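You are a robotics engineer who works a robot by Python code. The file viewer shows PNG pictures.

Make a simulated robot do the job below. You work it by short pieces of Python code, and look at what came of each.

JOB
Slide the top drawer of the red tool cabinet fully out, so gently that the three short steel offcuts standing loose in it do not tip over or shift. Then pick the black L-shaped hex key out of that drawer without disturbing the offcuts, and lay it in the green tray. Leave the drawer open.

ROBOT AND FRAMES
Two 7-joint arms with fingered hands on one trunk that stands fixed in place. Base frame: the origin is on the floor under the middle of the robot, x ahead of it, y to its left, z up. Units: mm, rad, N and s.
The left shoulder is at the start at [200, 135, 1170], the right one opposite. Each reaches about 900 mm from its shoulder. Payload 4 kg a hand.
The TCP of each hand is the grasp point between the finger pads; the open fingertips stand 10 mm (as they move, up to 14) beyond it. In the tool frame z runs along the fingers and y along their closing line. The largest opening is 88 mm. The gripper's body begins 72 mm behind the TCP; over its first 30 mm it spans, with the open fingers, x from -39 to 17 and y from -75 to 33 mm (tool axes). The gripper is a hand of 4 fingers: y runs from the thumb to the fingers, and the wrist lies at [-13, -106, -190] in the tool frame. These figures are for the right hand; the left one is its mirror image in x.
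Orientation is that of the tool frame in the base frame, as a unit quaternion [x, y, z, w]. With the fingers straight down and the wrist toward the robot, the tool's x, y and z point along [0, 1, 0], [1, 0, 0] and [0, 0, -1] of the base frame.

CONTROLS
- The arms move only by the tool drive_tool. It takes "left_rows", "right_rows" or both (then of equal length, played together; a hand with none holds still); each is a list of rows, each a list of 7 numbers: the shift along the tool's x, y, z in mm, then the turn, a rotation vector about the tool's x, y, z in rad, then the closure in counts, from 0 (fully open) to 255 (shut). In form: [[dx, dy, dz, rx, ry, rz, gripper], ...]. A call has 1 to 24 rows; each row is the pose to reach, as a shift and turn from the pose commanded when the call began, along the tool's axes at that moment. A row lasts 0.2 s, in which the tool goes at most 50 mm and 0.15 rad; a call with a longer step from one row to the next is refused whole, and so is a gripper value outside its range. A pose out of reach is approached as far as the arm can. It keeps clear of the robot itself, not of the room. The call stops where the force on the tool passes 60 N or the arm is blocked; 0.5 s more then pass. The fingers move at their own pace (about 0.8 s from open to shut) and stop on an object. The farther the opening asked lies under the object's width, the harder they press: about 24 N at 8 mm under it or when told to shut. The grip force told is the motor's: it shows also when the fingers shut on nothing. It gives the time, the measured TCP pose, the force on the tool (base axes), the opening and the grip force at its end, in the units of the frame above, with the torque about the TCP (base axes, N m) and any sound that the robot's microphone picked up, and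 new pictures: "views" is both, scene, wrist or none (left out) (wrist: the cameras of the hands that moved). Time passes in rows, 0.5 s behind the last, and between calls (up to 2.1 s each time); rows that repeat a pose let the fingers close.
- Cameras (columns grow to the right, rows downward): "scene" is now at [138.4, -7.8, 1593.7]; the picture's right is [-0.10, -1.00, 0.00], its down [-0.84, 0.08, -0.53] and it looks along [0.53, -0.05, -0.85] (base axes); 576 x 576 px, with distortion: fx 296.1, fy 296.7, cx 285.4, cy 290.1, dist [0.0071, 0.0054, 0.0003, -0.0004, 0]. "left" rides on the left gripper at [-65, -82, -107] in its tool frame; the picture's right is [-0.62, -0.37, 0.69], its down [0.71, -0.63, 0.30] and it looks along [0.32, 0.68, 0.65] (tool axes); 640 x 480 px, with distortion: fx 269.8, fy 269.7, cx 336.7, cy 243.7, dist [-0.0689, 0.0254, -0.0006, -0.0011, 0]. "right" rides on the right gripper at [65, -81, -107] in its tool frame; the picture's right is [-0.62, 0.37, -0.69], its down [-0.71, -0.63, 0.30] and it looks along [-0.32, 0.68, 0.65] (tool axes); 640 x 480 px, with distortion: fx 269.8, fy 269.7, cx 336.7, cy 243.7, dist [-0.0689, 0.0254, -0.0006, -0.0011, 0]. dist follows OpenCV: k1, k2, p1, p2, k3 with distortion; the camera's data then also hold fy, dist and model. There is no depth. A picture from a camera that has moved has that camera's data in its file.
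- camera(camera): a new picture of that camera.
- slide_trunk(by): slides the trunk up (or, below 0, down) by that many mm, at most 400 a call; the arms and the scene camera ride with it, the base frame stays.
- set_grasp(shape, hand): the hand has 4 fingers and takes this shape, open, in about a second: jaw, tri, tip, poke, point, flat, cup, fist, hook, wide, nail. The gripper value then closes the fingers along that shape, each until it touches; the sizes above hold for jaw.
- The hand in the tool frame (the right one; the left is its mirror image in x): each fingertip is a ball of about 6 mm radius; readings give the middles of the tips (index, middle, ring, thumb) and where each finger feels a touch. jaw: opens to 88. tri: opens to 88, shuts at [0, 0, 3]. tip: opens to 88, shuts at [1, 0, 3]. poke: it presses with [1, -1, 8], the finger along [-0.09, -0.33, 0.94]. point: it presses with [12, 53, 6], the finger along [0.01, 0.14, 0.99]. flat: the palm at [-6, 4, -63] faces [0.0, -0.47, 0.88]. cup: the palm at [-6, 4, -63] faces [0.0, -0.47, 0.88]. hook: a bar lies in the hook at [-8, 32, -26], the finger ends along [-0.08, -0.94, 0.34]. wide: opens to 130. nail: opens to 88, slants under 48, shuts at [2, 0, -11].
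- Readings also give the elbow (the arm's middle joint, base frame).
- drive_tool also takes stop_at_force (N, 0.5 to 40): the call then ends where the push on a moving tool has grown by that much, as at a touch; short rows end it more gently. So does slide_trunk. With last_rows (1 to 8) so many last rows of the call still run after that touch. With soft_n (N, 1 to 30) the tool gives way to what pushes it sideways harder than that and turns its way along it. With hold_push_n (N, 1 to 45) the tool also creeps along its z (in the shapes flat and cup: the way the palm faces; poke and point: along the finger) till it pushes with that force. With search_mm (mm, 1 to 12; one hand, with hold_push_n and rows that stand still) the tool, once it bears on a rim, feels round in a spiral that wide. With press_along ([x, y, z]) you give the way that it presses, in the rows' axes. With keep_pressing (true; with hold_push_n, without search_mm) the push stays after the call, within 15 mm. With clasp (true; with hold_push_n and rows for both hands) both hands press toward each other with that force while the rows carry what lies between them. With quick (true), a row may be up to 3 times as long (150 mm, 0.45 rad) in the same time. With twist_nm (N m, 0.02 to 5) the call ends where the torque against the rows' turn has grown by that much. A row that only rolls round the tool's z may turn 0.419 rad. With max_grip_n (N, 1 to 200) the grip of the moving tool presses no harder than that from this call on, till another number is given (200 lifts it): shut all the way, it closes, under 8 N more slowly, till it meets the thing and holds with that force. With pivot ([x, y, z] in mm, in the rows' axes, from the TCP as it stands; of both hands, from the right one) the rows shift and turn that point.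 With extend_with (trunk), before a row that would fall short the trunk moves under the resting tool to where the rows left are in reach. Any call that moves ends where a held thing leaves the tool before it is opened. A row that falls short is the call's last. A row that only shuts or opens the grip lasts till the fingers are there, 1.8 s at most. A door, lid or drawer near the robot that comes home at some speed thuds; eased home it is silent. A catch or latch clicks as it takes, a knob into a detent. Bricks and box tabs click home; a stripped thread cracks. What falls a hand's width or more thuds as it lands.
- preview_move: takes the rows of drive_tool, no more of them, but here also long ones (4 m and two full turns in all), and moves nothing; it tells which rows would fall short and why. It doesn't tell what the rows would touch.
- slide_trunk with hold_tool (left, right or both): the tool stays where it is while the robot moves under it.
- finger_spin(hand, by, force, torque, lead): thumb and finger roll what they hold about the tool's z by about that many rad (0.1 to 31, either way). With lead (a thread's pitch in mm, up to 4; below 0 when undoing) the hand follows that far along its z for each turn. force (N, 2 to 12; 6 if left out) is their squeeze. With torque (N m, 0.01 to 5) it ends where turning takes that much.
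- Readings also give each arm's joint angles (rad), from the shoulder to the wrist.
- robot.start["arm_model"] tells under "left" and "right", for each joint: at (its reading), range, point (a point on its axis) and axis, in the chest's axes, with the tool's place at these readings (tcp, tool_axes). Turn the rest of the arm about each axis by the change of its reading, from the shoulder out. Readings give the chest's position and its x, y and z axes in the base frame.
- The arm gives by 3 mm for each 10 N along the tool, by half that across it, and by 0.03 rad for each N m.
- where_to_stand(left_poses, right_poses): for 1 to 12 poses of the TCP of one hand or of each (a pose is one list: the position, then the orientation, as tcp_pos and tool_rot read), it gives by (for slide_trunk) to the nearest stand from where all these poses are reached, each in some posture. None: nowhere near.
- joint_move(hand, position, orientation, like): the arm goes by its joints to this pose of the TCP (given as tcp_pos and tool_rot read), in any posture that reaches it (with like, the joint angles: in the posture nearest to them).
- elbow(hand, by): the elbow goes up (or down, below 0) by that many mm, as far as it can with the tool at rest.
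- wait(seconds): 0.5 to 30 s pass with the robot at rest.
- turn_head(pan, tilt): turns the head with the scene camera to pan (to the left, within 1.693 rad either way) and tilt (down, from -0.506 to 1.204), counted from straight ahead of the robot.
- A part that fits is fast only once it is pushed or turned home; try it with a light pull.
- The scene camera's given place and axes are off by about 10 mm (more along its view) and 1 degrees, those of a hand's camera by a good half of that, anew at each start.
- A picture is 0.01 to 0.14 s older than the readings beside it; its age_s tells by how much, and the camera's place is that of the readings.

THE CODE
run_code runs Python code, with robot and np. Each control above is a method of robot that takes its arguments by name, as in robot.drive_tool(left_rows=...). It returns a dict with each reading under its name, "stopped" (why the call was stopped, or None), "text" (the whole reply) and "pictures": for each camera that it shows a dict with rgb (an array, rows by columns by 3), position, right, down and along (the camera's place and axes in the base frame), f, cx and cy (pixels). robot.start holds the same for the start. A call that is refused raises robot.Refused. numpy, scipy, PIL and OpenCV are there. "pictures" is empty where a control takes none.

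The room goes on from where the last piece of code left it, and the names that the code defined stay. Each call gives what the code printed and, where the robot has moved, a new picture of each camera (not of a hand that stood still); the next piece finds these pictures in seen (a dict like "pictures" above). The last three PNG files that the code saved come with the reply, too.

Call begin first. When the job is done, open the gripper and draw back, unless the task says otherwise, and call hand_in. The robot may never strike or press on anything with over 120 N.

Request:
begin()

```text
The code runs in /workdir/runs/start0.
time_s: 0.0
left_tcp_pos: [631.6, 96.1, 1173.1]
left_tool_rot: [0.707, 0.707, -0.001, -0.001]
left_force: [-0.1, -0.5, 0.4]
left_wrist_torque: [-0.03, -0.01, 0.0]
left_gripper_width: 87.8
left_grasp_force: 0.1
left_shape: jaw
left_fingertips: [[-6.1, 49.6, 1.4], [8.9, 50.1, 2.5], [23.1, 50.6, 0.4], [0.0, -50.0, 1.1]]
left_joint angles: [-0.063, 0.033, 0.017, 2.192, -0.183, 0.276, 0.241]
left_elbow: [249.0, 130.5, 1528.9]
right_tcp_pos: [511.2, -324.0, 1199.8]
right_tool_rot: [0.707, 0.707, 0.0, -0.001]
right_force: [0.0, 0.1, 0.1]
right_wrist_torque: [0.0, -0.01, -0.01]
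right_gripper_width: 87.6
right_grasp_force: 0.0
right_shape: jaw
right_fingertips: [[5.3, 48.5, 3.0], [-9.3, 50.0, 2.8], [-22.8, 50.2, -0.2], [-0.3, -50.6, 0.7]]
right_joint angles: [0.674, -0.112, -0.094, 2.253, 0.747, 0.648, -1.299]
right_elbow: [197.5, -137.0, 1533.1]
trunk travel left (down, up): [-625.0, 145.0]
chest position: [200.6, 0.7, 1168.1]
chest axes: [[1.0, 0.0, -0.0011], [0.0, 1.0, 0.0001], [0.0011, -0.0001, 1.0]]
head pan, tilt: [-0.098, 1.012]
at 0 s; pictures: scene, right, left
```

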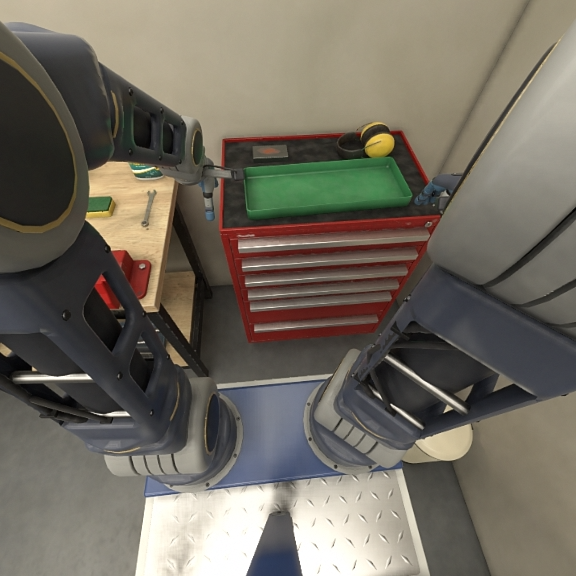

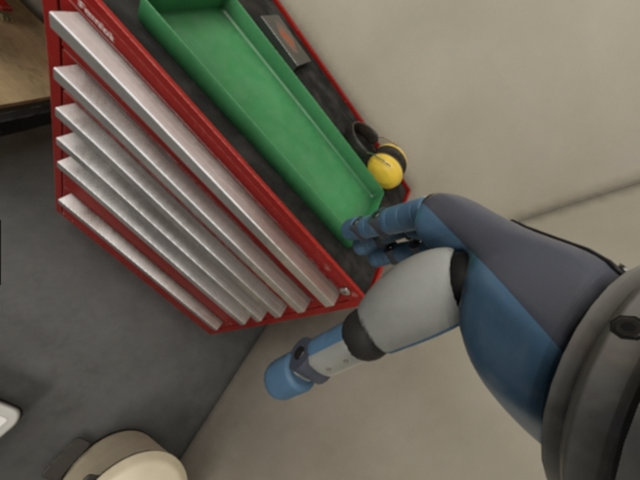

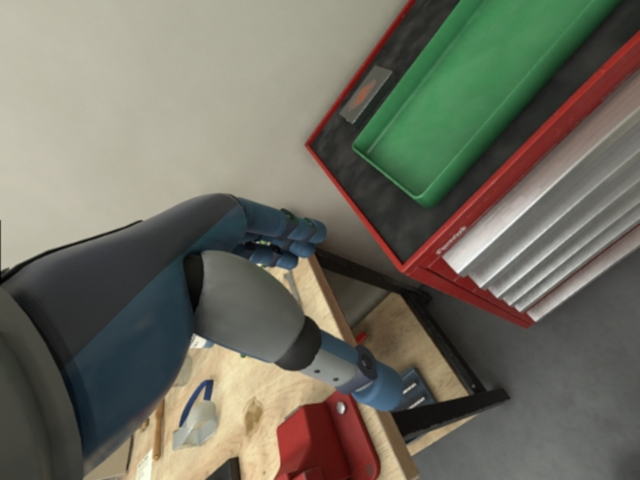

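```python
import cv2, json
from PIL import Image
from scipy.spatial.transform import Rotation as Rot
st=robot.start
print(st.keys())
for k,p in st['pictures'].items():
    print(k,{a:b for a,b in p.items() if a!='rgb'})
print(st['arm_model'])
def save(p,name,crop=None,s=1):
    im=p['rgb'] if isinstance(p,dict) else p
    if crop is not None:
        x0,y0,x1,y1=crop; im=im[y0:y1,x0:x1]
    im=cv2.resize(np.ascontiguousarray(im),None,fx=s,fy=s,interpolation=cv2.INTER_CUBIC)
    Image.fromarray(im).save(name)
P0=st['pictures']
save(P0['scene'],'s.png',(200,110,460,360),4)
save(P0['right'],'r.png',(0,0,440,350),2.5)
save(P0['left'],'l.png',(280,0,640,350),2.5)
```

```text
dict_keys(['stopped', 'text', 'time_s', 'left_tcp_pos', 'left_tool_rot', 'left_force', 'left_wrist_torque', 'left_gripper_width', 'left_grasp_force', 'left_shape', 'left_fingertips', 'left_joint angles', 'left_elbow', 'right_tcp_pos', 'right_tool_rot', 'right_force', 'right_wrist_torque', 'right_gripper_width', 'right_grasp_force', 'right_shape', 'right_fingertips', 'right_joint angles', 'right_elbow', 'trunk travel left (down, up)', 'chest position', 'chest axes', 'head pan, tilt', 'pictures', 'arm_model'])
scene {'position': array([ 138.4,   -7.8, 1593.7]), 'right': array([-0.0983, -0.9952,  0.    ]), 'down': array([-0.8441,  0.0834, -0.5296]), 'along': array([ 0.5271, -0.0521, -0.8482]), 'f': 296.1, 'cx': 285.4, 'cy': 290.1, 'fy': 296.7, 'dist': array([ 0.0071,  0.0054,  0.0003, -0.0004,  0.    ]), 'model': 'radial', 'age_s': 0.05}
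right {'position': array([ 430.2, -257. , 1307.6]), 'right': array([ 0.3699, -0.6196,  0.6924]), 'down': array([-0.6297, -0.7151, -0.3036]), 'along': array([ 0.6832, -0.3237, -0.6546]), 'f': 269.8, 'cx': 336.7, 'cy': 243.7, 'fy': 269.7, 'dist': array([-0.0689,  0.0254, -0.0006, -0.0011,  0.    ]), 'model': 'radial', 'age_s': 0.053}
left {'position': array([ 551.4,   29.5, 1280.5]), 'right': array([-0.3707, -0.6199, -0.6916]), 'down': array([-0.6299,  0.715 , -0.3034]), 'along': array([ 0.6826,  0.3231, -0.6555]), 'f': 269.8, 'cx': 336.7, 'cy': 243.7, 'fy': 269.7, 'dist': array([-0.0689,  0.0254, -0.0006, -0.0011,  0.    ]), 'model': 'radial', 'age_s': 0.03}
{'left': {'at': [-0.06353, 0.03368, 0.0178, 2.19248, -0.18256, 0.27559, 0.24051], 'range': [[-2.16421, 2.16421], [-1.46608, 2.05949], [-2.56563, 2.56563], [0.03491, 2.56563], [-2.86234, 2.86234], [-2.00713, 2.00713], [-3.00197, 3.00197]], 'point': [[-1.2, 135.1, -149.5], [-1.3, 135.1, 0.5], [2.2, 134.9, 108.6], [47.3, 131.4, 359.5], [150.6, 123.0, 326.6], [322.5, 108.8, 194.4], [364.7, 108.8, 138.5]], 'axis': [[-0.0011, 0.0001, 1.0], [0.0635, 0.998, 0.0], [-0.0326, 0.002, -0.9995], [0.0813, 0.9967, -0.0006], [-0.7908, 0.0649, 0.6086], [0.1901, 0.9712, 0.1435], [-0.6027, 0.0001, 0.798]], 'slides': [False, False, False, False, False, False, False], 'tcp': [428.6, 96.2, 4.7], 'tool_axes': [[0.0001, 1.0, -0.0001], [1.0, -0.0001, 0.0011], [0.0011, -0.0001, -1.0]]}, 'right': {'at': [0.6737, -0.11222, -0.09495, 2.25287, 0.74665, 0.64682, -1.29887], 'range': [[-2.16421, 2.16421], [-1.46608, 2.05949], [-2.56563, 2.56563], [0.03491, 2.56563], [-2.86234, 2.86234], [-2.00713, 2.00713], [-3.00197, 3.00197]], 'point': [[-1.2, -134.9, -149.5], [-1.3, -134.9, 0.5], [-10.9, -127.3, 108.0], [-6.8, -135.2, 362.8], [69.7, -208.7, 338.8],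 [202.2, -335.0, 221.6], [244.4, -335.0, 165.7]], 'axis': [[0.0011, -0.0001, -1.0], [0.6239, 0.7815, 0.0006], [-0.0886, 0.0699, 0.9936], [0.6947, 0.7192, 0.0113], [0.6099, -0.5807, -0.5392], [0.7688, 0.2687, 0.5803], [0.6025, -0.0003, -0.7981]], 'slides': [False, False, False, False, False, False, False], 'tcp': [308.3, -322.4, 31.9], 'tool_axes': [[0.0001, 1.0, -0.0002], [1.0, -0.0001, 0.0009], [0.0009, -0.0002, -1.0]]}}
at 0 s; pictures: s.png, r.png, l.png
```

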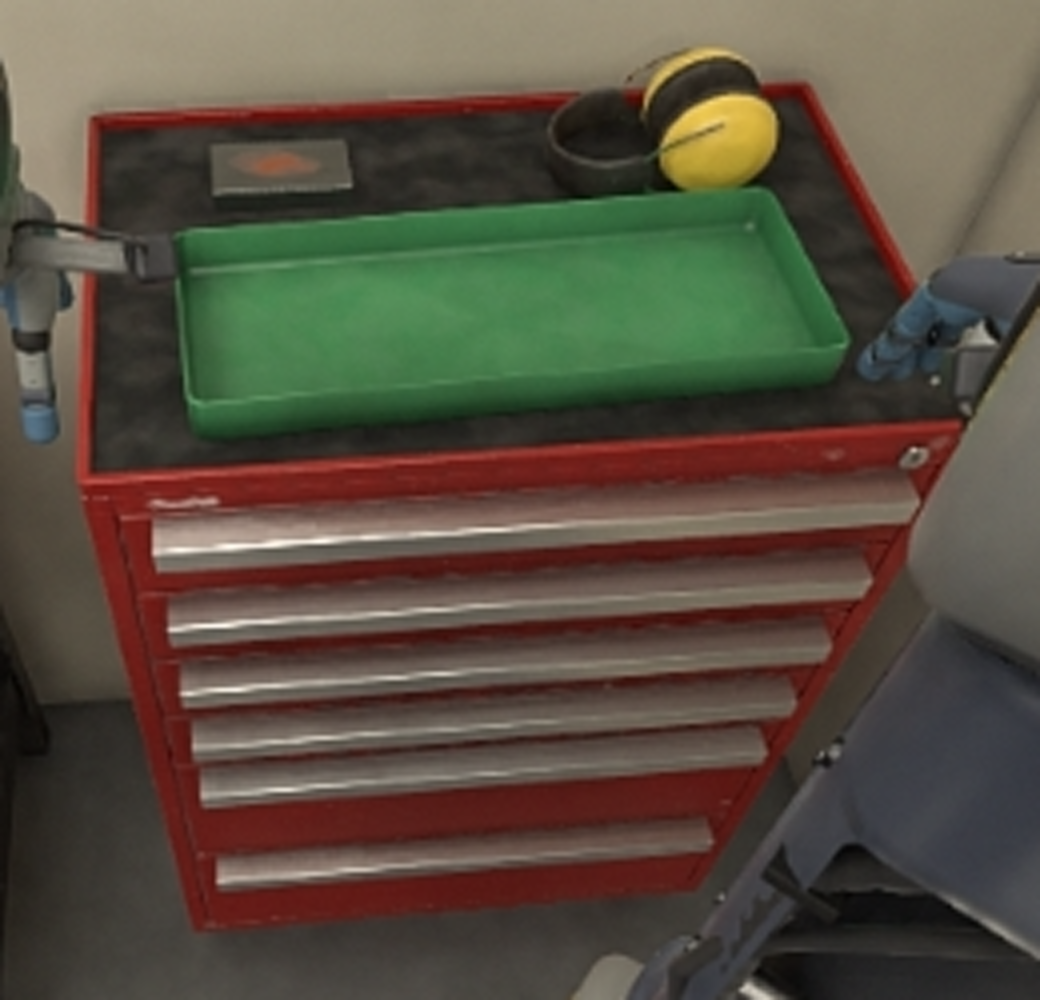

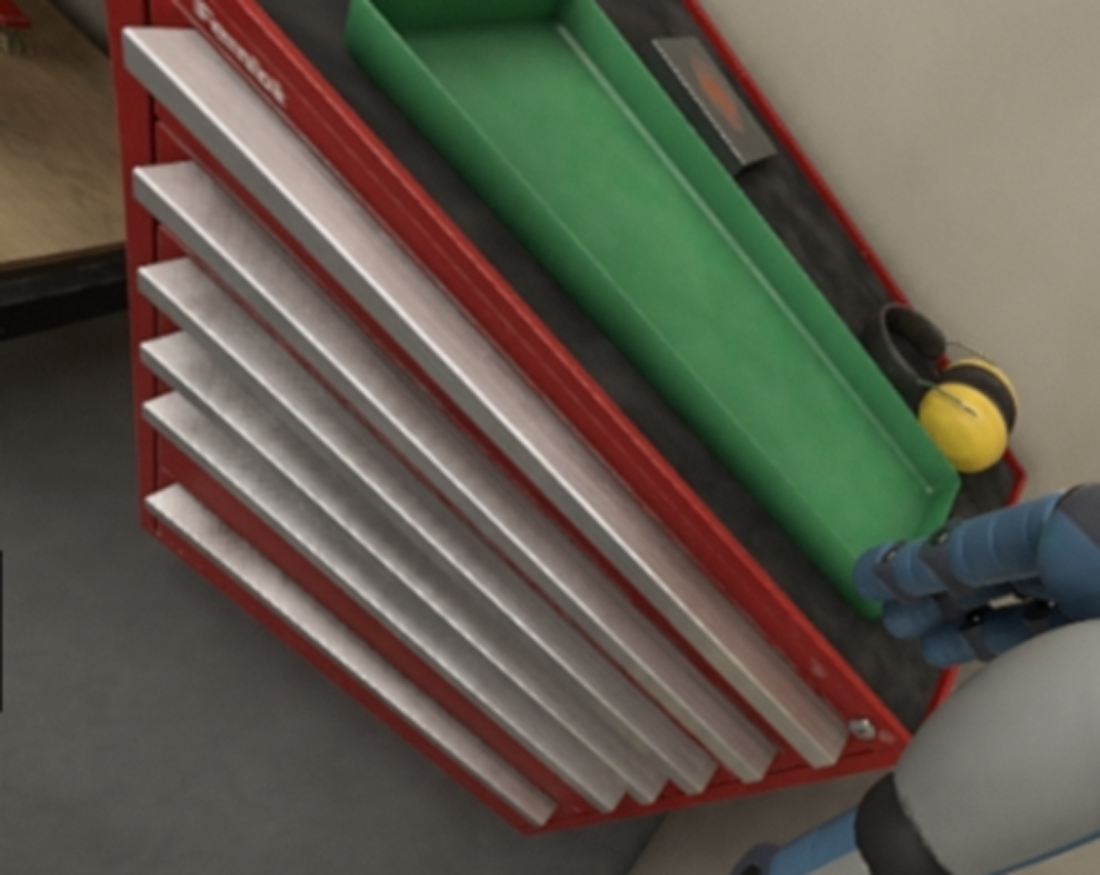

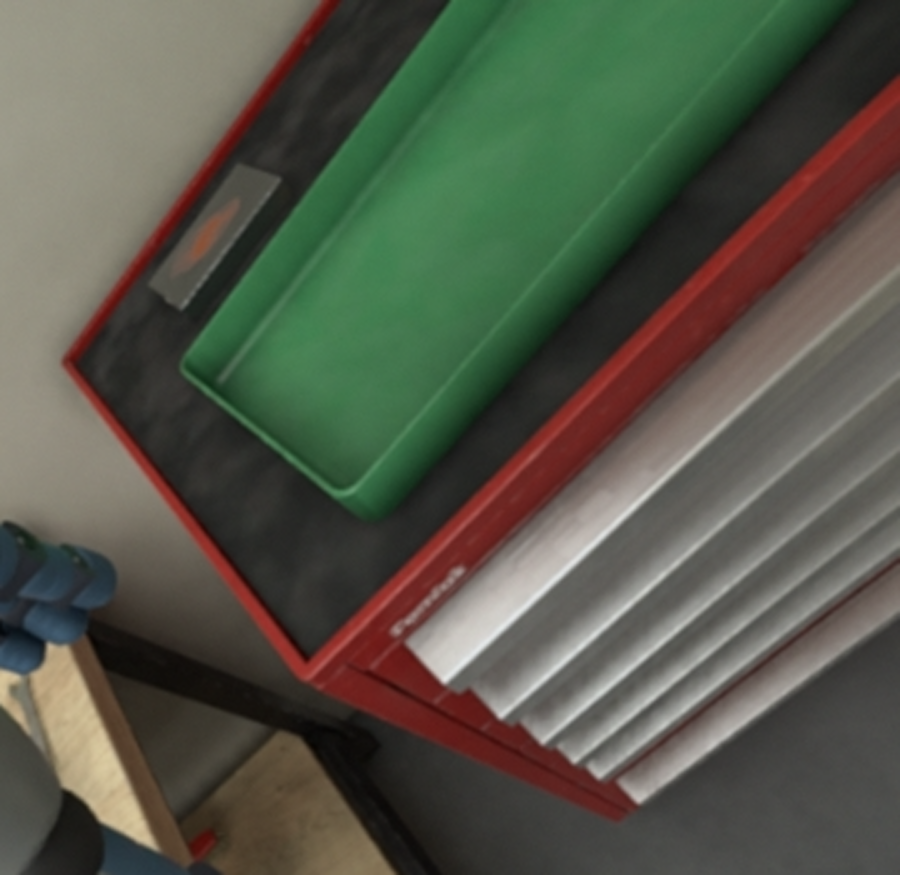

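```python
def Kof(p): return np.array([[p['f'],0,p['cx']],[0,p.get('fy',p['f']),p['cy']],[0,0,1.]])
def Rof(p): return np.array([p['right'],p['down'],p['along']]).T
def ray(p,uv):
    n=cv2.undistortPointsIter(np.array([[uv]],float),Kof(p),np.array(p['dist'],float),None,None,(3,50,1e-9))[0,0] if hasattr(cv2,'undistortPointsIter') else cv2.undistortPoints(np.array([[uv]],float),Kof(p),np.array(p['dist'],float))[0,0]
    d=Rof(p)@np.array([n[0],n[1],1]); return np.array(p['position'],float),d/np.linalg.norm(d)
def proj(p,X):
    X=np.atleast_2d(np.array(X,float)); c=(X-p['position'])@Rof(p)
    uv,_=cv2.projectPoints(c.reshape(-1,1,3),np.zeros(3),np.zeros(3),Kof(p),np.array(p['dist'],float))
    return uv.reshape(-1,2)
def tri(*obs):
    A=np.zeros((3,3));b=np.zeros(3);rs=[]
    for p,uv in obs:
        o,d=ray(p,uv);M=np.eye(3)-np.outer(d,d);A+=M;b+=M@o;rs.append((o,d))
    X=np.linalg.solve(A,b)
    return X.round(1),[round(float(np.linalg.norm(np.cross(X-o,d))),1) for o,d in rs]
def onz(p,uv,z):
    o,d=ray(p,uv); return o+d*(z-o[2])/d[2]
def cr(uv,x0,y0,s): return ((uv[0]+.5)/s-.5+x0,(uv[1]+.5)/s-.5+y0)
S=lambda *u:(P0['scene'],cr(u,200,110,4))
Rr=lambda *u:(P0['right'],cr(u,0,0,2.5))
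L=lambda *u:(P0['left'],cr(u,280,0,2.5))
print('top pull left front top',tri(S(155,553),Rr(125,31),L(447,682)))
print('top pull left back top',tri(S(153,519),Rr(193,30),L(407,643)))
print('top pull left front bottom',tri(S(157,571),Rr(127,68),L(455,692)))
print('top pull right front top',tri(S(918,503),Rr(835,762)))
print('top pull right front bot',tri(S(912,521),Rr(815,768)))
print('top pull right back top',tri(S(908,471),Rr(850,732)))
print('2 pull left front top',tri(S(169,630),Rr(135,171),L(503,718)))
print('3 pull left front top',tri(S(182,693),Rr(139,270),L(545,745)))
print('cab FL top',tri(S(82,480),L(303,678)))
print('cab BL top',tri(S(92,117),L(64,361)))
print('cab BR top',tri(S(808,85),Rr(1026,475)))
print('cab bottom FL',tri(S(195,932),Rr(142,526),L(620,822)))
print('cab bottom FR',tri(S(697,889),Rr(526,834)))
print('tray FL top',tri(S(192,404),L(343,496)))
print('tray BL top',tri(S(178,236),L(183,368)))
print('tray BR top',tri(S(768,188),Rr(958,480)))
print('lock',tri(S(914,458),Rr(862,728)))
```

```text
top pull left front top (array([707.4,  71.5, 928.6]), [1.9, 0.7, 1.3])
top pull left back top (array([739.4,  72.5, 929.3]), [1.8, 0.8, 1.2])
top pull left front bottom (array([709.9,  74. , 904.7]), [1.6, 1.6, 0.5])
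top pull right front top (array([ 771.1, -558.3,  844.6]), [2.1, 2.1])
top pull right front bot (array([ 733.4, -528.1,  868.3]), [0.7, 0.7])
top pull right back top (array([ 807.3, -559.9,  845.7]), [0.0, 0.0])
2 pull left front top (array([707.5,  72.6, 834.9]), [2.2, 0.7, 1.6])
3 pull left front top (array([706.1,  72.5, 744.8]), [2.9, 1.6, 2.0])
cab FL top (array([742.1, 118.2, 973.7]), [0.3, 0.3])
cab BL top (array([1165.2,  113. ,  985.6]), [0.9, 0.9])
cab BR top (array([1143.8, -529.1,  990.7]), [1.8, 1.8])
cab bottom FL (array([739.5, 122.5, 138.6]), [4.3, 3.0, 3.6])
cab bottom FR (array([ 759.6, -560.9,   81.6]), [0.1, 0.1])
tray FL top (array([797.2,  36.2, 986.2]), [1.2, 1.2])
tray BL top (array([ 943.1,   40.5, 1020.7]), [1.0, 1.0])
tray BR top (array([ 985.5, -442.5, 1001.4]), [1.8, 1.8])
lock (array([ 827. , -574.8,  839.8]), [0.1, 0.1])
at 0 s; pictures: none, as the robot has not moved
```

```python
state={}
def upd(r):
    state.update({k:v for k,v in r.items() if k not in('pictures','text')}); return r
upd(st)
def pose(h): return np.array(state[h+'_tcp_pos'],float),Rot.from_quat(state[h+'_tool_rot'])
def show(r,h=None):
    upd(r)
    print('t',r.get('time_s'),'stopped',r.get('stopped'))
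    for hh in ([h] if h else ['left','right']):
        print(' ',hh,*[f"{k}={r.get(hh+'_'+k)}" for k in('tcp_pos','tool_rot','force','wrist_torque','gripper_width','grasp_force')])
r=robot.turn_head(pan=-0.5,tilt=0.8); a=r['pictures']['scene']; save(a,'a.png',s=1.6)
r=robot.turn_head(pan=0.45,tilt=0.8); b=r['pictures']['scene']; save(b,'b.png',s=1.6)
r=robot.turn_head(pan=-0.25,tilt=0.85); c=r['pictures']['scene']; print(r['text']); upd(r)
```

```text
time_s: 4.4
left_tcp_pos: [631.9, 96.0, 1173.1]
left_tool_rot: [0.707, 0.707, -0.001, -0.001]
left_force: [0.3, -0.2, 0.2]
left_wrist_torque: [0.02, 0.01, 0.0]
left_gripper_width: 87.8
left_grasp_force: 0.0
left_shape: jaw
left_fingertips: [[-6.1, 49.6, 1.4], [8.9, 50.1, 2.5], [23.1, 50.6, 0.4], [0.0, -50.0, 1.1]]
left_joint angles: [-0.063, 0.035, 0.017, 2.19, -0.182, 0.278, 0.239]
left_elbow: [249.0, 130.5, 1528.9]
right_tcp_pos: [511.6, -324.0, 1199.9]
right_tool_rot: [0.707, 0.707, 0.0, -0.001]
right_force: [0.6, 0.6, 0.3]
right_wrist_torque: [0.0, -0.04, -0.01]
right_gripper_width: 87.9
right_grasp_force: 0.0
right_shape: jaw
right_fingertips: [[5.3, 48.5, 3.0], [-9.3, 50.0, 2.8], [-22.8, 50.2, -0.2], [-0.3, -50.6, 0.7]]
right_joint angles: [0.674, -0.112, -0.094, 2.251, 0.744, 0.648, -1.295]
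right_elbow: [195.8, -137.3, 1534.4]
trunk travel left (down, up): [-625.0, 145.0]
chest position: [200.6, 0.7, 1168.1]
chest axes: [[1.0, 0.0, -0.0011], [0.0, 1.0, 0.0001], [0.0011, -0.0001, 1.0]]
head pan, tilt: [-0.251, 0.852]
at 4 s; pictures: scene, a.png, b.png
```

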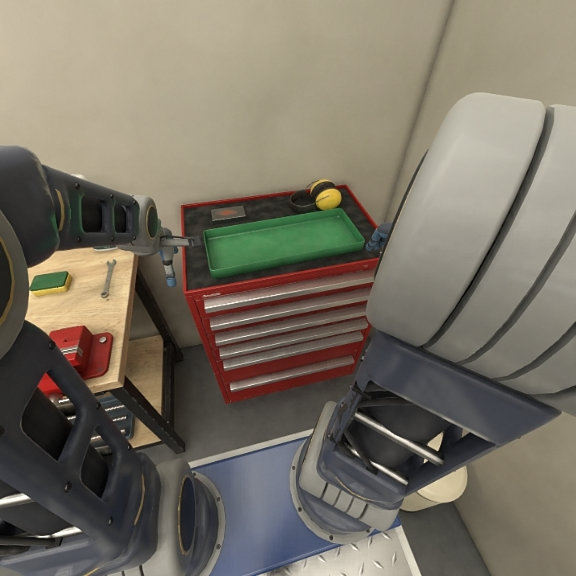

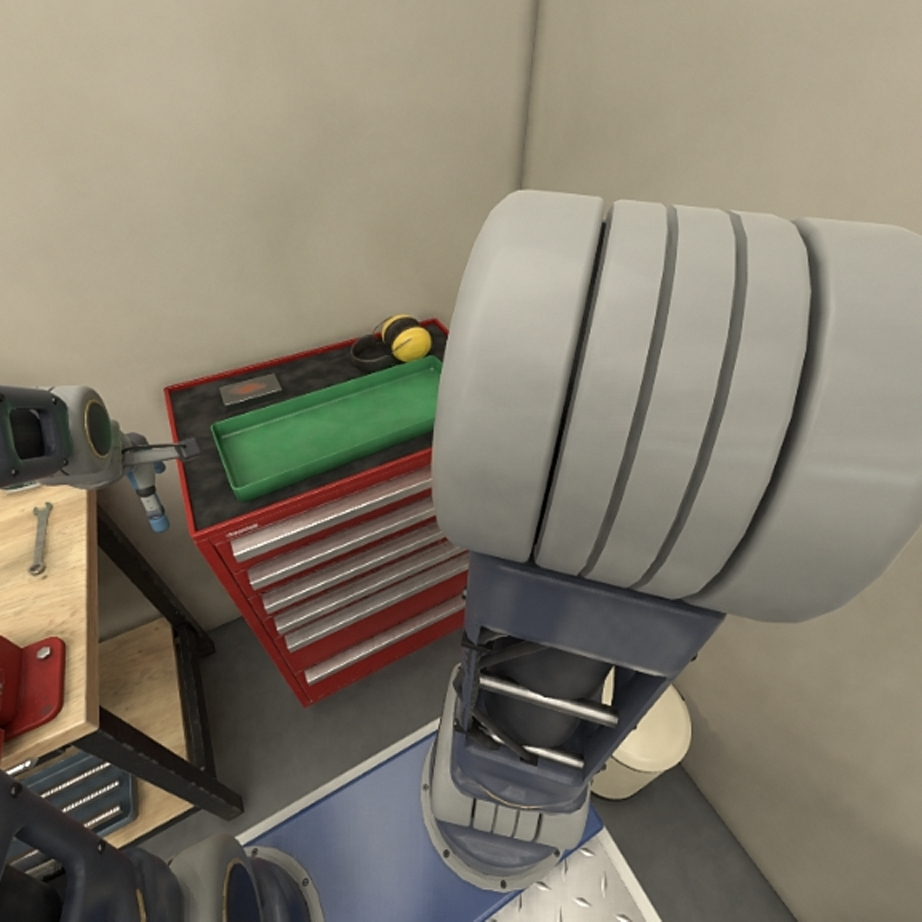

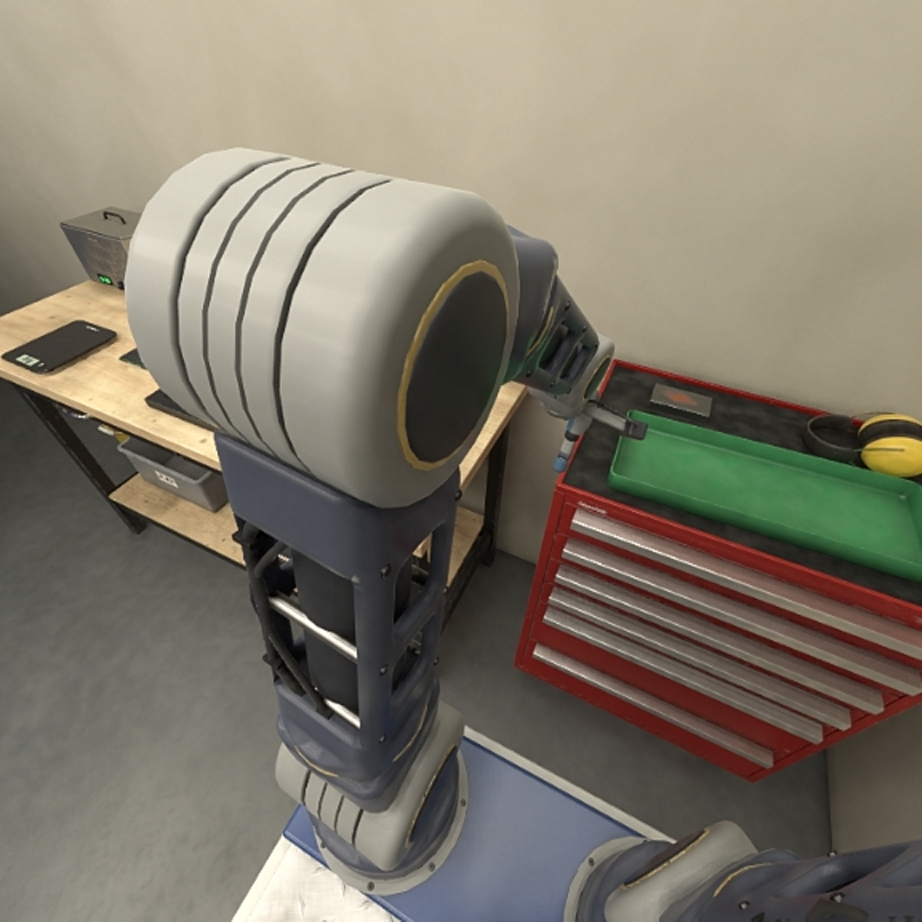

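```python
p=P0['scene']
for uv in [(217,384),(330,375),(146,495),(402,466)]:
    print(uv,onz(p,uv,1020).round(), onz(p,uv,960).round())
print('bench corner',tri((p,(158,305)),(P0['left'],(411,478))))
print('bench leg bottom',tri((p,(205,377)),(P0['left'],(508,393))))
for z in (850,900,950): print(z,onz(p,(158,305),z).round(),onz(p,(177,190),z).round())
print('floor wall right',onz(p,(490,575),0).round(),onz(p,(455,470),0).round())
print('bench leg on floor',onz(p,(205,377),0).round(),onz(p,(210,297),0).round())
for uv in [(82,480),(92,117),(808,85),(960,420)]:
    print(onz(p,S(*uv)[1],978).round())
for uv in [(155,553),(918,503),(153,519),(908,471)]:
    print(onz(p,S(*uv)[1],929).round())
```

```text
(217, 384) [ 298.  107. 1020.] [315. 119. 960.]
(330, 375) [ 294. -110. 1020.] [ 310. -121.  960.]
(146, 495) [ 136.  215. 1020.] [136. 238. 960.]
(402, 466) [ 134. -202. 1020.] [ 133. -222.  960.]
bench corner (array([552.2, 290.4, 907.7]), [0.6, 0.6])
bench leg bottom (array([625.1, 365. ,  -1.2]), [11.7, 11.7])
850 [587. 315. 850.] [1079.  307.  850.]
900 [556. 293. 900.] [1016.  286.  900.]
950 [526. 271. 950.] [953. 264. 950.]
floor wall right [-257. -775.    0.] [  88. -784.    0.]
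bench leg on floor [626. 377.   0.] [1125.  368.    0.]
[738. 117. 978.]
[1178.  115.  978.]
[1163. -538.  978.]
[ 734. -517.  978.]
[708.  73. 929.]
[ 701. -495.  929.]
[741.  74. 929.]
[ 733. -498.  929.]
at 4 s; pictures: none, as the robot has not moved
```

```python
grip={'left':0,'right':0}
def Rdown(yaw=0,pitch=0):
    # fingers down, y toward heading yaw (deg); pitch>0 swings the fingers toward the heading
    return Rot.from_euler('z',yaw,degrees=True)*Rot.from_euler('y',-pitch,degrees=True)*Rot.from_matrix(np.array([[0,1,0],[1,0,0],[0,0,-1.]]).T)
def mkrows(h,pos,rot,n,g=None,ease=True,start=None):
    p0,R0=start if start else pose(h)
    g=grip[h] if g is None else g
    d=R0.inv().apply(np.array(pos,float)-p0); rv=(R0.inv()*rot).as_rotvec() if rot is not None else np.zeros(3)
    rows=[]
    for i in range(1,n+1):
        s=i/n
        if ease: s=0.5*s+0.5*(0.5-0.5*np.cos(np.pi*s))
        rows.append([*(d*s),*(rv*s),g])
    return [[float(v) for v in r] for r in rows]
def prev(h,pos,rot,n=8):
    r=robot.preview_move(**{h+'_rows':mkrows(h,pos,rot,n,ease=False)}); print(r['text']); return r
def goto(h,pos,rot=None,g=None,step=25,astep=0.09,views='none',quiet=False,**kw):
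    if g is not None: grip[h]=g
    p0,R0=pose(h); pos=np.array(pos,float); rot=R0 if rot is None else rot
    rv=(R0.inv()*rot).as_rotvec()
    n=int(max(2,np.ceil(np.linalg.norm(pos-p0)/step),np.ceil(np.linalg.norm(rv)/astep)))
    k=int(np.ceil(n/24))
    for j in range(1,k+1):
        pj=p0+(pos-p0)*j/k; Rj=R0*Rot.from_rotvec(rv*j/k)
        a={h+'_rows':mkrows(h,pj,Rj,int(np.ceil(n/k)))}
        if views!='none' and j==k: a['views']=views
        r=upd(robot.drive_tool(**a,**kw))
        if r['stopped']: break
    if not quiet or r['stopped']: show(r,h); print('  q',r[h+'_joint angles'],'elbow',r[h+'_elbow'])
    return r
prev('left',[660,190,1000],Rdown(-45))
```

```text
every row is in reach
left fingertips at the last pose, as now bent (base frame): [[690.0, 152.0, 999.0], [700.0, 161.0, 998.0], [710.0, 171.0, 1001.0], [623.0, 225.0, 1000.0]]
at 4 s; pictures: scene
```

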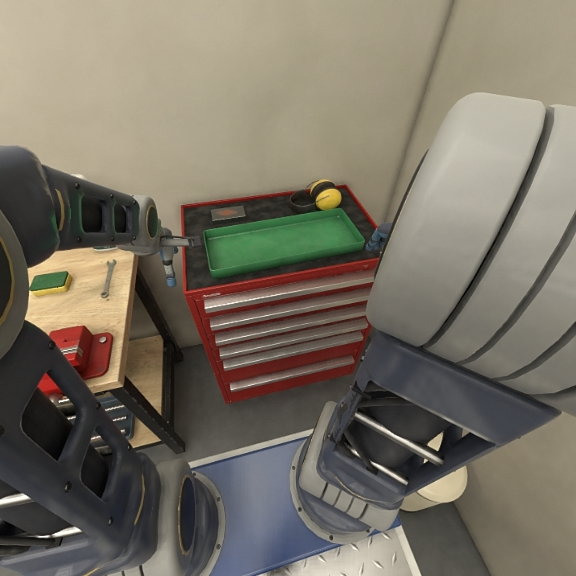

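```python
r=goto('left',[660,185,1000],Rdown(-45))
```

```text
t 7.3 stopped None
  left tcp_pos=[659.6, 185.4, 1002.1] tool_rot=[0.923, 0.384, 0.003, 0.0] force=[0.7, 1.1, -0.1] wrist_torque=[-0.01, -0.02, -0.02] gripper_width=87.8 grasp_force=0.0
  q [0.888, 0.695, 0.71, 2.068, 0.618, 0.264, -1.735] elbow [377.2, 314.6, 1430.2]
at 7 s; pictures: scene, left
```

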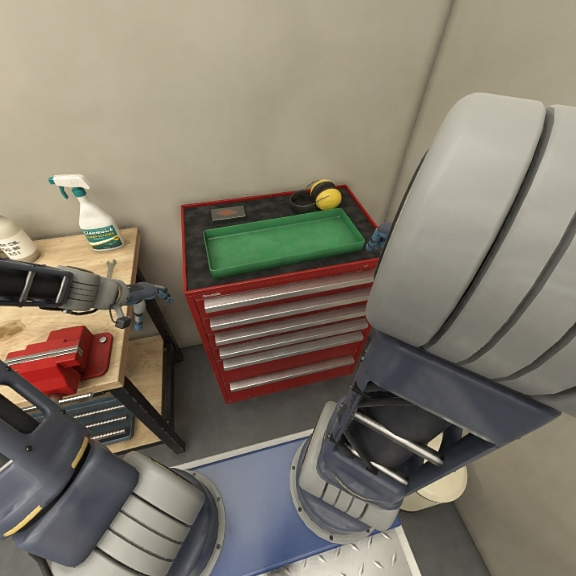

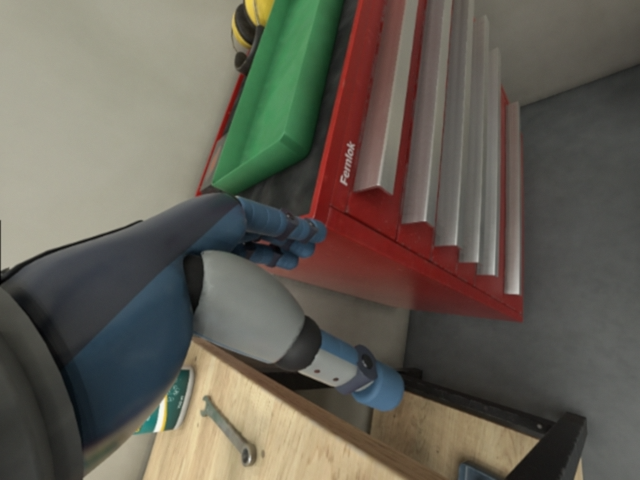

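```python
L1=seen['left']; 
r=goto('left',[660,160,890],Rdown(-45),views='wrist'); L2=r['pictures']['left']
save(L1,'a.png',(300,120,480,280),6)
print(proj(L2,[[707,72,929],[739,72,929]]))
u=proj(L2,[720,72,920])[0].astype(int); c2=(u[0]-80,u[1]-70,u[0]+100,u[1]+90); print(c2)
save(L2,'b.png',c2,6)
```

```text
t 8.8 stopped None
  left tcp_pos=[658.9, 159.2, 888.4] tool_rot=[0.924, 0.382, -0.001, 0.001] force=[0.6, 0.5, -0.6] wrist_torque=[-0.04, 0.03, 0.01] gripper_width=87.8 grasp_force=0.0
  q [0.874, 1.047, 0.752, 2.056, 0.532, -0.024, -1.824] elbow [427.0, 366.7, 1328.4]
[[271.75851881 147.10353443]
 [249.31053896 160.86386262]]
(np.int64(192), np.int64(89), np.int64(372), np.int64(249))
at 9 s; pictures: scene, left, a.png, b.png
```

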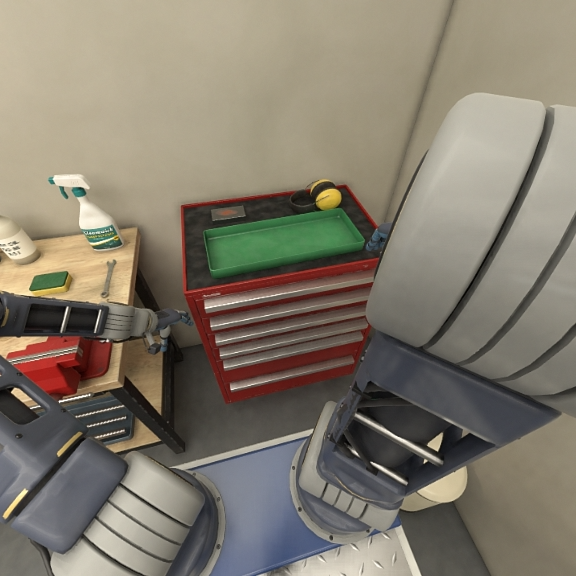

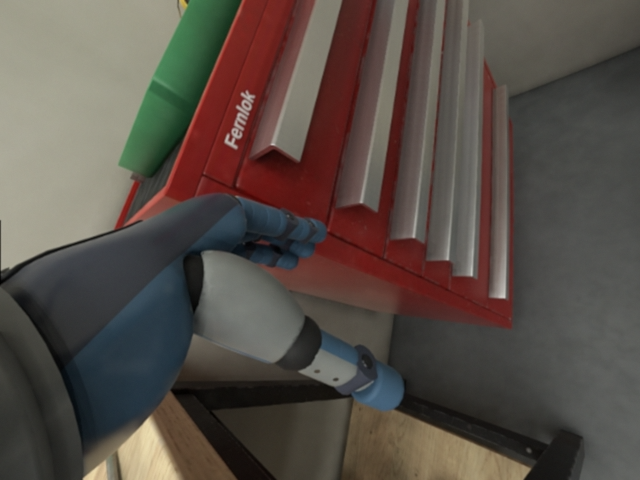

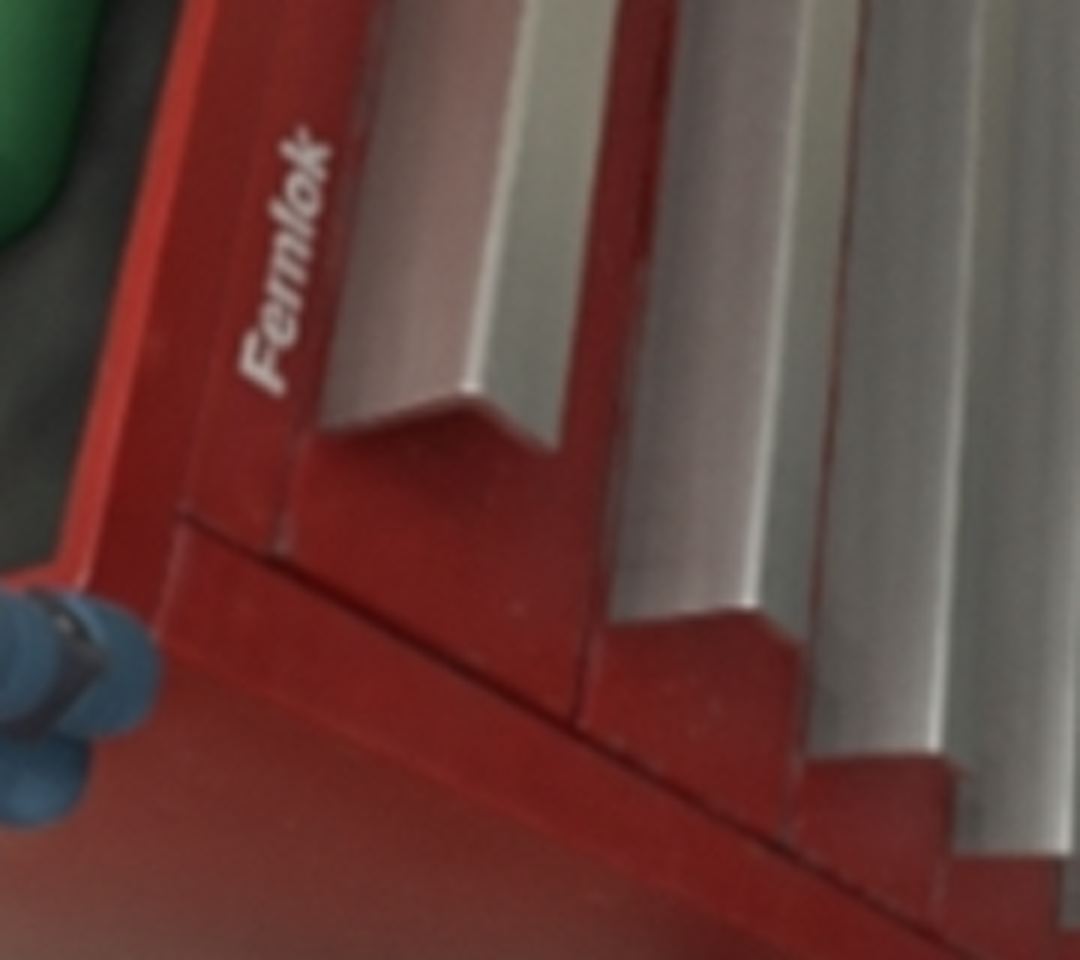

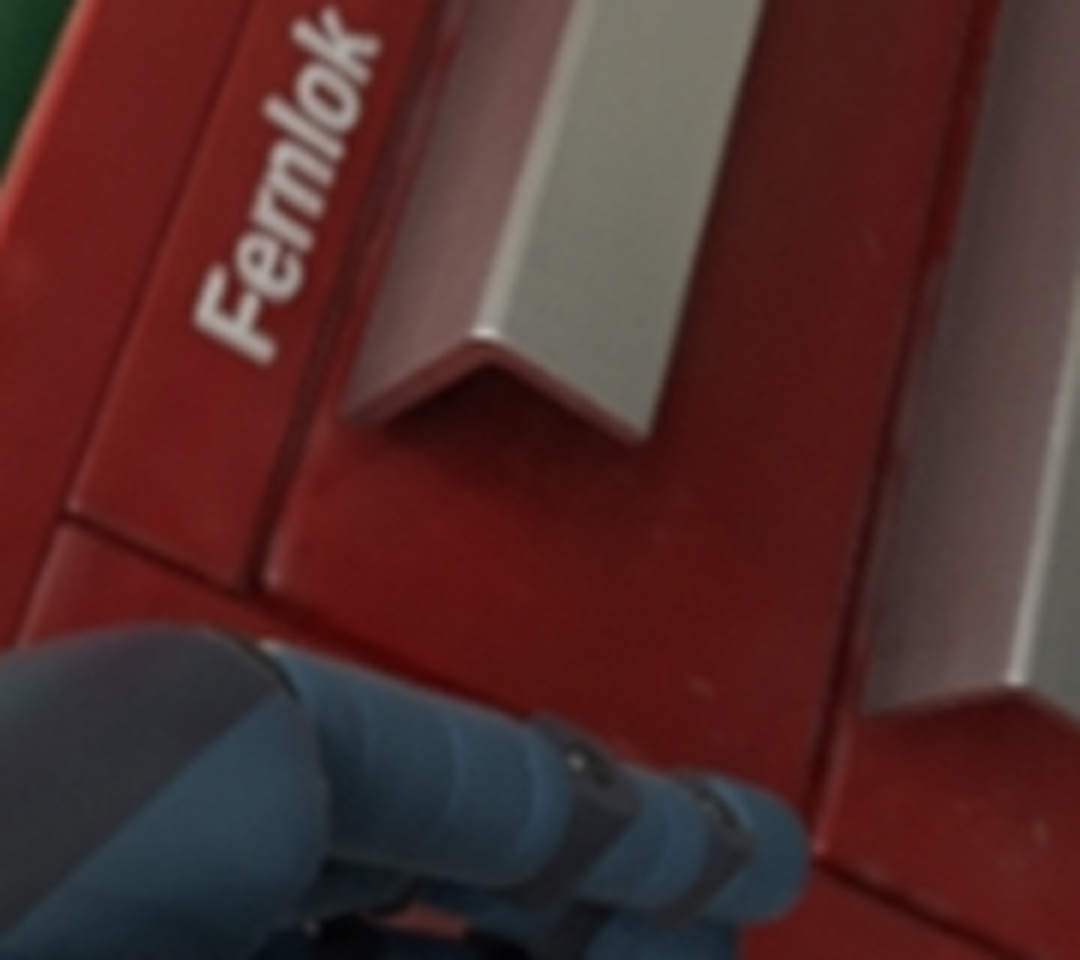

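```python
A=lambda *u:(L1,cr(u,300,120,6)); B=lambda *u:(L2,cr(u,192,89,6))
print('corner',tri(A(472,392),B(485,330),Rr(125,31),L(447,682)))
print('root',tri(A(322,428),B(345,412),Rr(193,30),L(407,643)))
print('lip bottom',tri(A(556,447),B(648,438),Rr(127,68)))
print('2nd corner',tri(A(752,605),B(1015,682),Rr(135,171)))
print('drawer TL',tri(A(285,552),B(268,585)))
print('drawer BL',tri(A(575,718),B(815,845)))
def ony(p,uv,y):
    o,d=ray(p,uv); return (o+d*(y-o[1])/d[1]).round(1)
for u in [(485,330),(345,412),(648,438),(633,447),(487,362),(362,430)]: print(ony(*B(*u),72))
r=goto('left',[640,150,1080],Rdown(-30))
```

```text
corner (array([706.8,  70.5, 929.1]), [1.5, 1.0, 0.5, 0.4])
root (array([738.1,  71.1, 930.4]), [1.1, 1.1, 0.4, 0.2])
lip bottom (array([706.3,  71. , 906.9]), [0.5, 0.6, 0.2])
2nd corner (array([707.4,  71.4, 835.8]), [0.8, 0.8, 0.6])
drawer TL (array([740.7,  94.9, 932. ]), [0.6, 0.6])
drawer BL (array([746.8,  92.1, 834.9]), [0.4, 0.4])
[703.1  72.  930.9]
[734.3  72.  931.6]
[703.8  72.  907.8]
[707.1  72.  907.6]
[708.2  72.  927.4]
[736.2  72.  928.3]
t 10.9 stopped None
  left tcp_pos=[641.3, 148.4, 1080.4] tool_rot=[0.866, 0.5, -0.001, 0.001] force=[0.0, -0.2, -0.4] wrist_torque=[-0.04, 0.01, -0.02] gripper_width=87.8 grasp_force=0.2
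  q [0.836, 0.377, 0.723, 2.197, 0.838, 0.234, -1.517] elbow [326.7, 236.6, 1493.1]
at 11 s; pictures: scene, left
```

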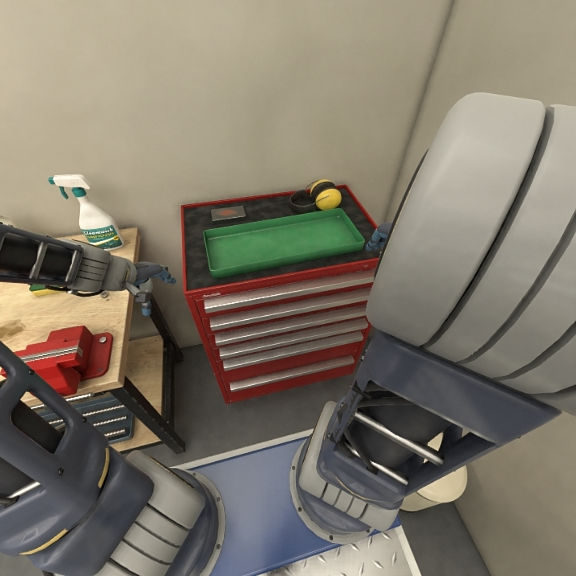

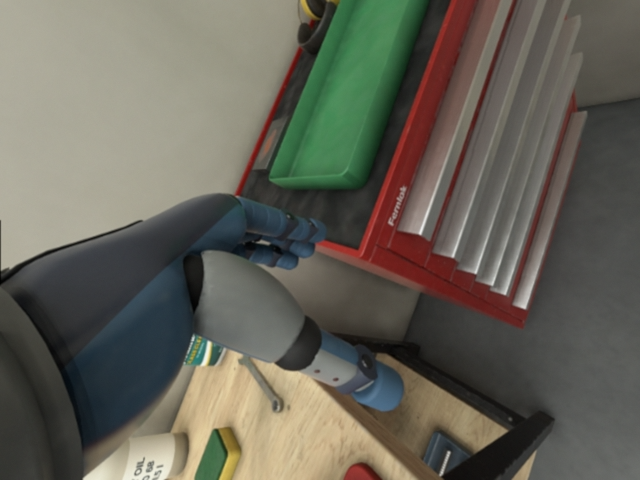

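```python
from scipy.optimize import least_squares
AM=st['arm_model']
def fk(h,q,chest=None,pts=False):
    m=AM[h]; chest=np.array(state['chest position'] if chest is None else chest,float)
    R=np.eye(3);t=np.zeros(3);P=[]
    for i in range(7):
        a=np.array(m['axis'][i]);a=a/np.linalg.norm(a);p=np.array(m['point'][i])
        P.append(R@p+t+chest)
        Ri=Rot.from_rotvec(a*(q[i]-m['at'][i])).as_matrix()
        t=R@(p-Ri@p)+t; R=R@Ri
    pos=R@np.array(m['tcp'])+t+chest; Rt=Rot.from_matrix(R@np.array(m['tool_axes']).T)
    return (pos,Rt,np.array(P)) if pts else (pos,Rt)
def ik(h,pos,rot,q0,chest=None,w=0.5):
    lo,hi=np.array(AM[h]['range']).T
    def f(q):
        p,R=fk(h,q,chest); return np.r_[p-pos,(R*rot.inv()).as_rotvec()*300,(q-q0)*w]
    s=least_squares(f,np.clip(q0,lo+.06,hi-.06),bounds=(lo+.05,hi-.05)); return s.x,np.linalg.norm(s.fun[:6])
print(fk('left',state['left_joint angles'])[0],state['left_tcp_pos'],state['chest position'])
def Rfwd(yaw=0,pitch=0):
    # fingers toward heading yaw, pitched down by pitch, tool y down (thumb on top)
    return Rot.from_euler('z',yaw,degrees=True)*Rot.from_euler('y',pitch,degrees=True)*Rot.from_matrix(np.array([[0,-1,0],[0,0,-1],[1,0,0.]]).T)
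np.set_printoptions(suppress=True,precision=3,linewidth=160)
for y,yaw,pit in [(-210,0,0),(-210,30,10),(-300,30,10),(-380,15,10),(-380,25,10),(-440,0,0),(-440,10,10)]:
    poses=[[x,y,918,*Rfwd(yaw,pit).as_quat()] for x in (660,720,600,500,420,360,320)]
    r=robot.where_to_stand(right_poses=[[float(v) for v in p] for p in poses]); print(y,yaw,pit,r['text'])
```

```text
[ 639.51081226  150.38877733 1080.89521665] [641.3, 148.4, 1080.4] [200.7, 0.8, 1168.3]
-210 0 0 by: -500.0
-210 30 10 by: -400.0
-300 30 10 by: 100.0
-380 15 10 by: 0.0
-380 25 10 by: 0.0
-440 0 0 by: 0.0
-440 10 10 by: 0.0
at 11 s; pictures: scene
```

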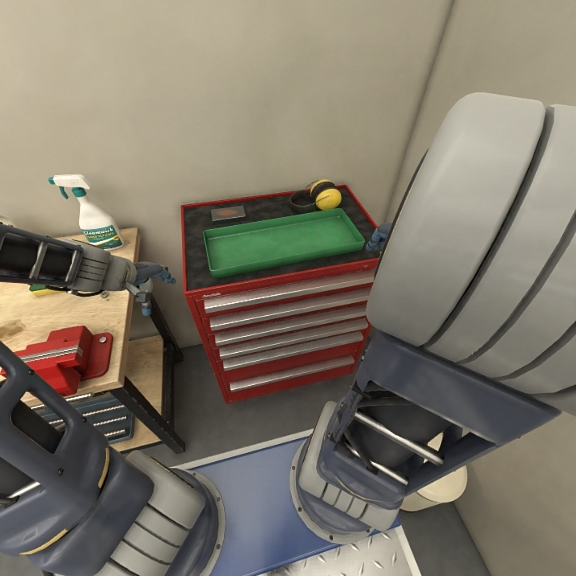

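```python
def chain(h,poses,q0,chest=None):
    q=np.array(q0,float)
    for pos,R in poses:
        for _ in range(3): q,e=ik(h,np.array(pos,float),R,q,chest)
        P=fk(h,q,chest,True)[2]
        print('  ',np.array(pos),'q',q.round(2),'e',round(e,1),'elbow',P[3].round(),'wrist',P[5].round())
    return q
for y,yaw,pit in [(-380,15,10),(-420,10,5),(-440,0,0)]:
    print(y,yaw,pit)
    chain('right',[([x,y,918],Rfwd(yaw,pit)) for x in (720,620,520,420,360,320)],[0.8,1.0,0.0,1.8,0.5,0.,2.5])
    chain('right',[([x,y,918],Rfwd(yaw,pit)) for x in (720,620,520,420,360,320)],[0.8,1.0,0.0,1.8,-0.5,0.,-2.5])
```

```text
-380 15 10
   [ 720 -380  918] q [ 1.24  1.17  0.77  1.87 -0.09 -0.05  1.99] e 0.0 elbow [ 333. -449. 1287.] wrist [ 554. -411. 1055.]
   [ 620 -380  918] q [ 1.5   1.14  0.8   2.14 -0.19 -0.13  1.92] e 0.0 elbow [ 249. -470. 1296.] wrist [ 454. -411. 1055.]
   [ 520 -380  918] q [ 1.79  1.13  0.8   2.33 -0.31 -0.13  1.83] e 0.0 elbow [ 152. -469. 1299.] wrist [ 354. -411. 1055.]
   [ 420 -380  918] q [ 2.11  1.12  0.78  2.44 -1.17 -0.02  2.43] e 0.0 elbow [  48. -435. 1301.] wrist [ 254. -411. 1055.]
   [ 360 -380  918] q [ 1.9   0.9   0.32  2.46 -1.78 -0.46  2.95] e 0.0 elbow [ 112. -425. 1366.] wrist [ 194. -411. 1055.]
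   [ 320 -380  918] q [ 1.85  0.86  0.12  2.45 -1.88 -0.6   2.95] e 0.0 elbow [ 121. -421. 1375.] wrist [ 154. -411. 1055.]
   [ 720 -380  918] q [ 0.79  0.96  0.17  1.87 -1.3  -0.49 -2.75] e 0.0 elbow [ 425. -356. 1345.] wrist [ 554. -411. 1055.]
   [ 620 -380  918] q [ 0.76  0.89 -0.07  2.14 -1.21 -0.75 -2.95] e 0.0 elbow [ 416. -346. 1368.] wrist [ 454. -411. 1055.]
   [ 520 -380  918] q [ 0.36  1.11 -0.78  2.33 -1.18 -1.43 -2.95] e 0.0 elbow [ 504. -275. 1305.] wrist [ 354. -411. 1055.]
   [ 420 -380  918] q [ 0.27  1.52 -1.14  2.42 -1.18 -1.96 -2.95] e 24.6 elbow [ 538. -264. 1173.] wrist [ 276. -415. 1062.]
   [ 360 -380  918] q [ 0.35  1.54 -1.2   2.42 -1.26 -1.96 -2.95] e 64.1 elbow [ 526. -291. 1165.] wrist [ 250. -427. 1072.]
   [ 320 -380  918] q [ 0.42  1.56 -1.23  2.39 -1.33 -1.96 -2.95] e 89.5 elbow [ 514. -314. 1160.] wrist [ 230. -439. 1075.]
-420 10 5
   [ 720 -420  918] q [ 1.35  1.26  0.84  1.83 -0.16 -0.09  2.  ] e 0.0 elbow [ 305. -470. 1257.] wrist [ 541. -439. 1040.]
   [ 620 -420  918] q [ 1.61  1.24  0.86  2.08 -0.26 -0.14  1.93] e 0.0 elbow [ 214. -483. 1264.] wrist [ 441. -439. 1040.]
   [ 520 -420  918] q [ 1.9   1.24  0.86  2.26 -0.37 -0.1   1.84] e 0.0 elbow [ 112. -473. 1264.] wrist [ 341. -439. 1040.]
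   [ 420 -420  918] q [ 1.79  0.96  0.38  2.35 -1.57 -0.52  2.95] e 2.2 elbow [ 143. -445. 1346.] wrist [ 241. -437. 1039.]
   [ 360 -420  918] q [ 1.21  0.98 -0.44  2.35 -1.57 -1.2   2.95] e 0.1 elbow [ 296. -438. 1340.] wrist [ 181. -439. 1040.]
   [ 320 -420  918] q [ 1.29  1.01 -0.5   2.34 -1.66 -1.23  2.91] e 0.0 elbow [ 271. -448. 1334.] wrist [ 141. -439. 1040.]
   [ 720 -420  918] q [ 0.84  1.01  0.15  1.83 -1.21 -0.58 -2.81] e 0.0 elbow [ 419. -373. 1331.] wrist [ 541. -439. 1040.]
   [ 620 -420  918] q [ 0.83  0.94 -0.09  2.08 -1.18 -0.85 -2.95] e 0.0 elbow [ 409. -366. 1352.] wrist [ 441. -439. 1040.]
   [ 520 -420  918] q [ 0.52  1.1  -0.68  2.26 -1.17 -1.42 -2.95] e 0.0 elbow [ 478. -320. 1306.] wrist [ 341. -439. 1040.]
   [ 420 -420  918] q [ 0.43  1.48 -1.08  2.33 -1.16 -1.96 -2.95] e 16.0 elbow [ 513. -314. 1184.] wrist [ 254. -443. 1045.]
   [ 360 -420  918] q [ 0.53  1.49 -1.13  2.31 -1.26 -1.96 -2.95] e 51.9 elbow [ 494. -345. 1181.] wrist [ 221. -459. 1055.]
   [ 320 -420  918] q [ 0.61  1.5  -1.16  2.27 -1.34 -1.96 -2.95] e 74.4 elbow [ 475. -369. 1179.] wrist [ 195. -472. 1060.]
-440 0 0
   [ 720 -440  918] q [ 1.33  1.26  0.79  1.87 -0.32 -0.31  2.27] e 0.0 elbow [ 309. -469. 1254.] wrist [ 530. -427. 1024.]
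   [ 620 -440  918] q [ 1.59  1.24  0.79  2.11 -0.45 -0.37  2.22] e 0.0 elbow [ 221. -484. 1261.] wrist [ 430. -427. 1024.]
   [ 520 -440  918] q [ 1.89  1.25  0.79  2.28 -0.63 -0.32  2.17] e 0.0 elbow [ 116. -475. 1259.] wrist [ 330. -427. 1024.]
   [ 420 -440  918] q [ 2.11  1.16  0.67  2.36 -1.29 -0.31  2.63] e 0.0 elbow [  42. -439. 1284.] wrist [ 230. -427. 1024.]
   [ 360 -440  918] q [ 2.11  1.05  0.46  2.36 -1.66 -0.5   2.93] e 0.0 elbow [  43. -424. 1319.] wrist [ 170. -427. 1024.]
   [ 320 -440  918] q [ 1.89  0.96  0.09  2.34 -1.71 -0.82  2.95] e 0.0 elbow [ 102. -436. 1344.] wrist [ 130. -427. 1024.]
   [ 720 -440  918] q [ 0.78  1.03  0.07  1.87 -0.88 -0.71 -2.95] e 0.0 elbow [ 433. -363. 1324.] wrist [ 530. -427. 1024.]
   [ 620 -440  918] q [ 0.7   0.99 -0.23  2.11 -0.93 -1.04 -2.95] e 0.0 elbow [ 439. -348. 1336.] wrist [ 430. -427. 1024.]
   [ 520 -440  918] q [ 0.58  1.12 -0.61  2.28 -1.   -1.46 -2.95] e 0.0 elbow [ 469. -337. 1300.] wrist [ 330. -427. 1024.]
   [ 420 -440  918] q [ 0.53  1.44 -0.96  2.36 -1.04 -1.96 -2.95] e 5.3 elbow [ 494. -343. 1195.] wrist [ 234. -429. 1026.]
   [ 360 -440  918] q [ 0.64  1.45 -1.03  2.33 -1.16 -1.96 -2.95] e 38.5 elbow [ 470. -374. 1193.] wrist [ 198. -445. 1038.]
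   [ 320 -440  918] q [ 0.72  1.46 -1.06  2.3  -1.25 -1.96 -2.95] e 58.9 elbow [ 448. -397. 1192.] wrist [ 169. -458. 1043.]
at 11 s; pictures: none, as the robot has not moved
```

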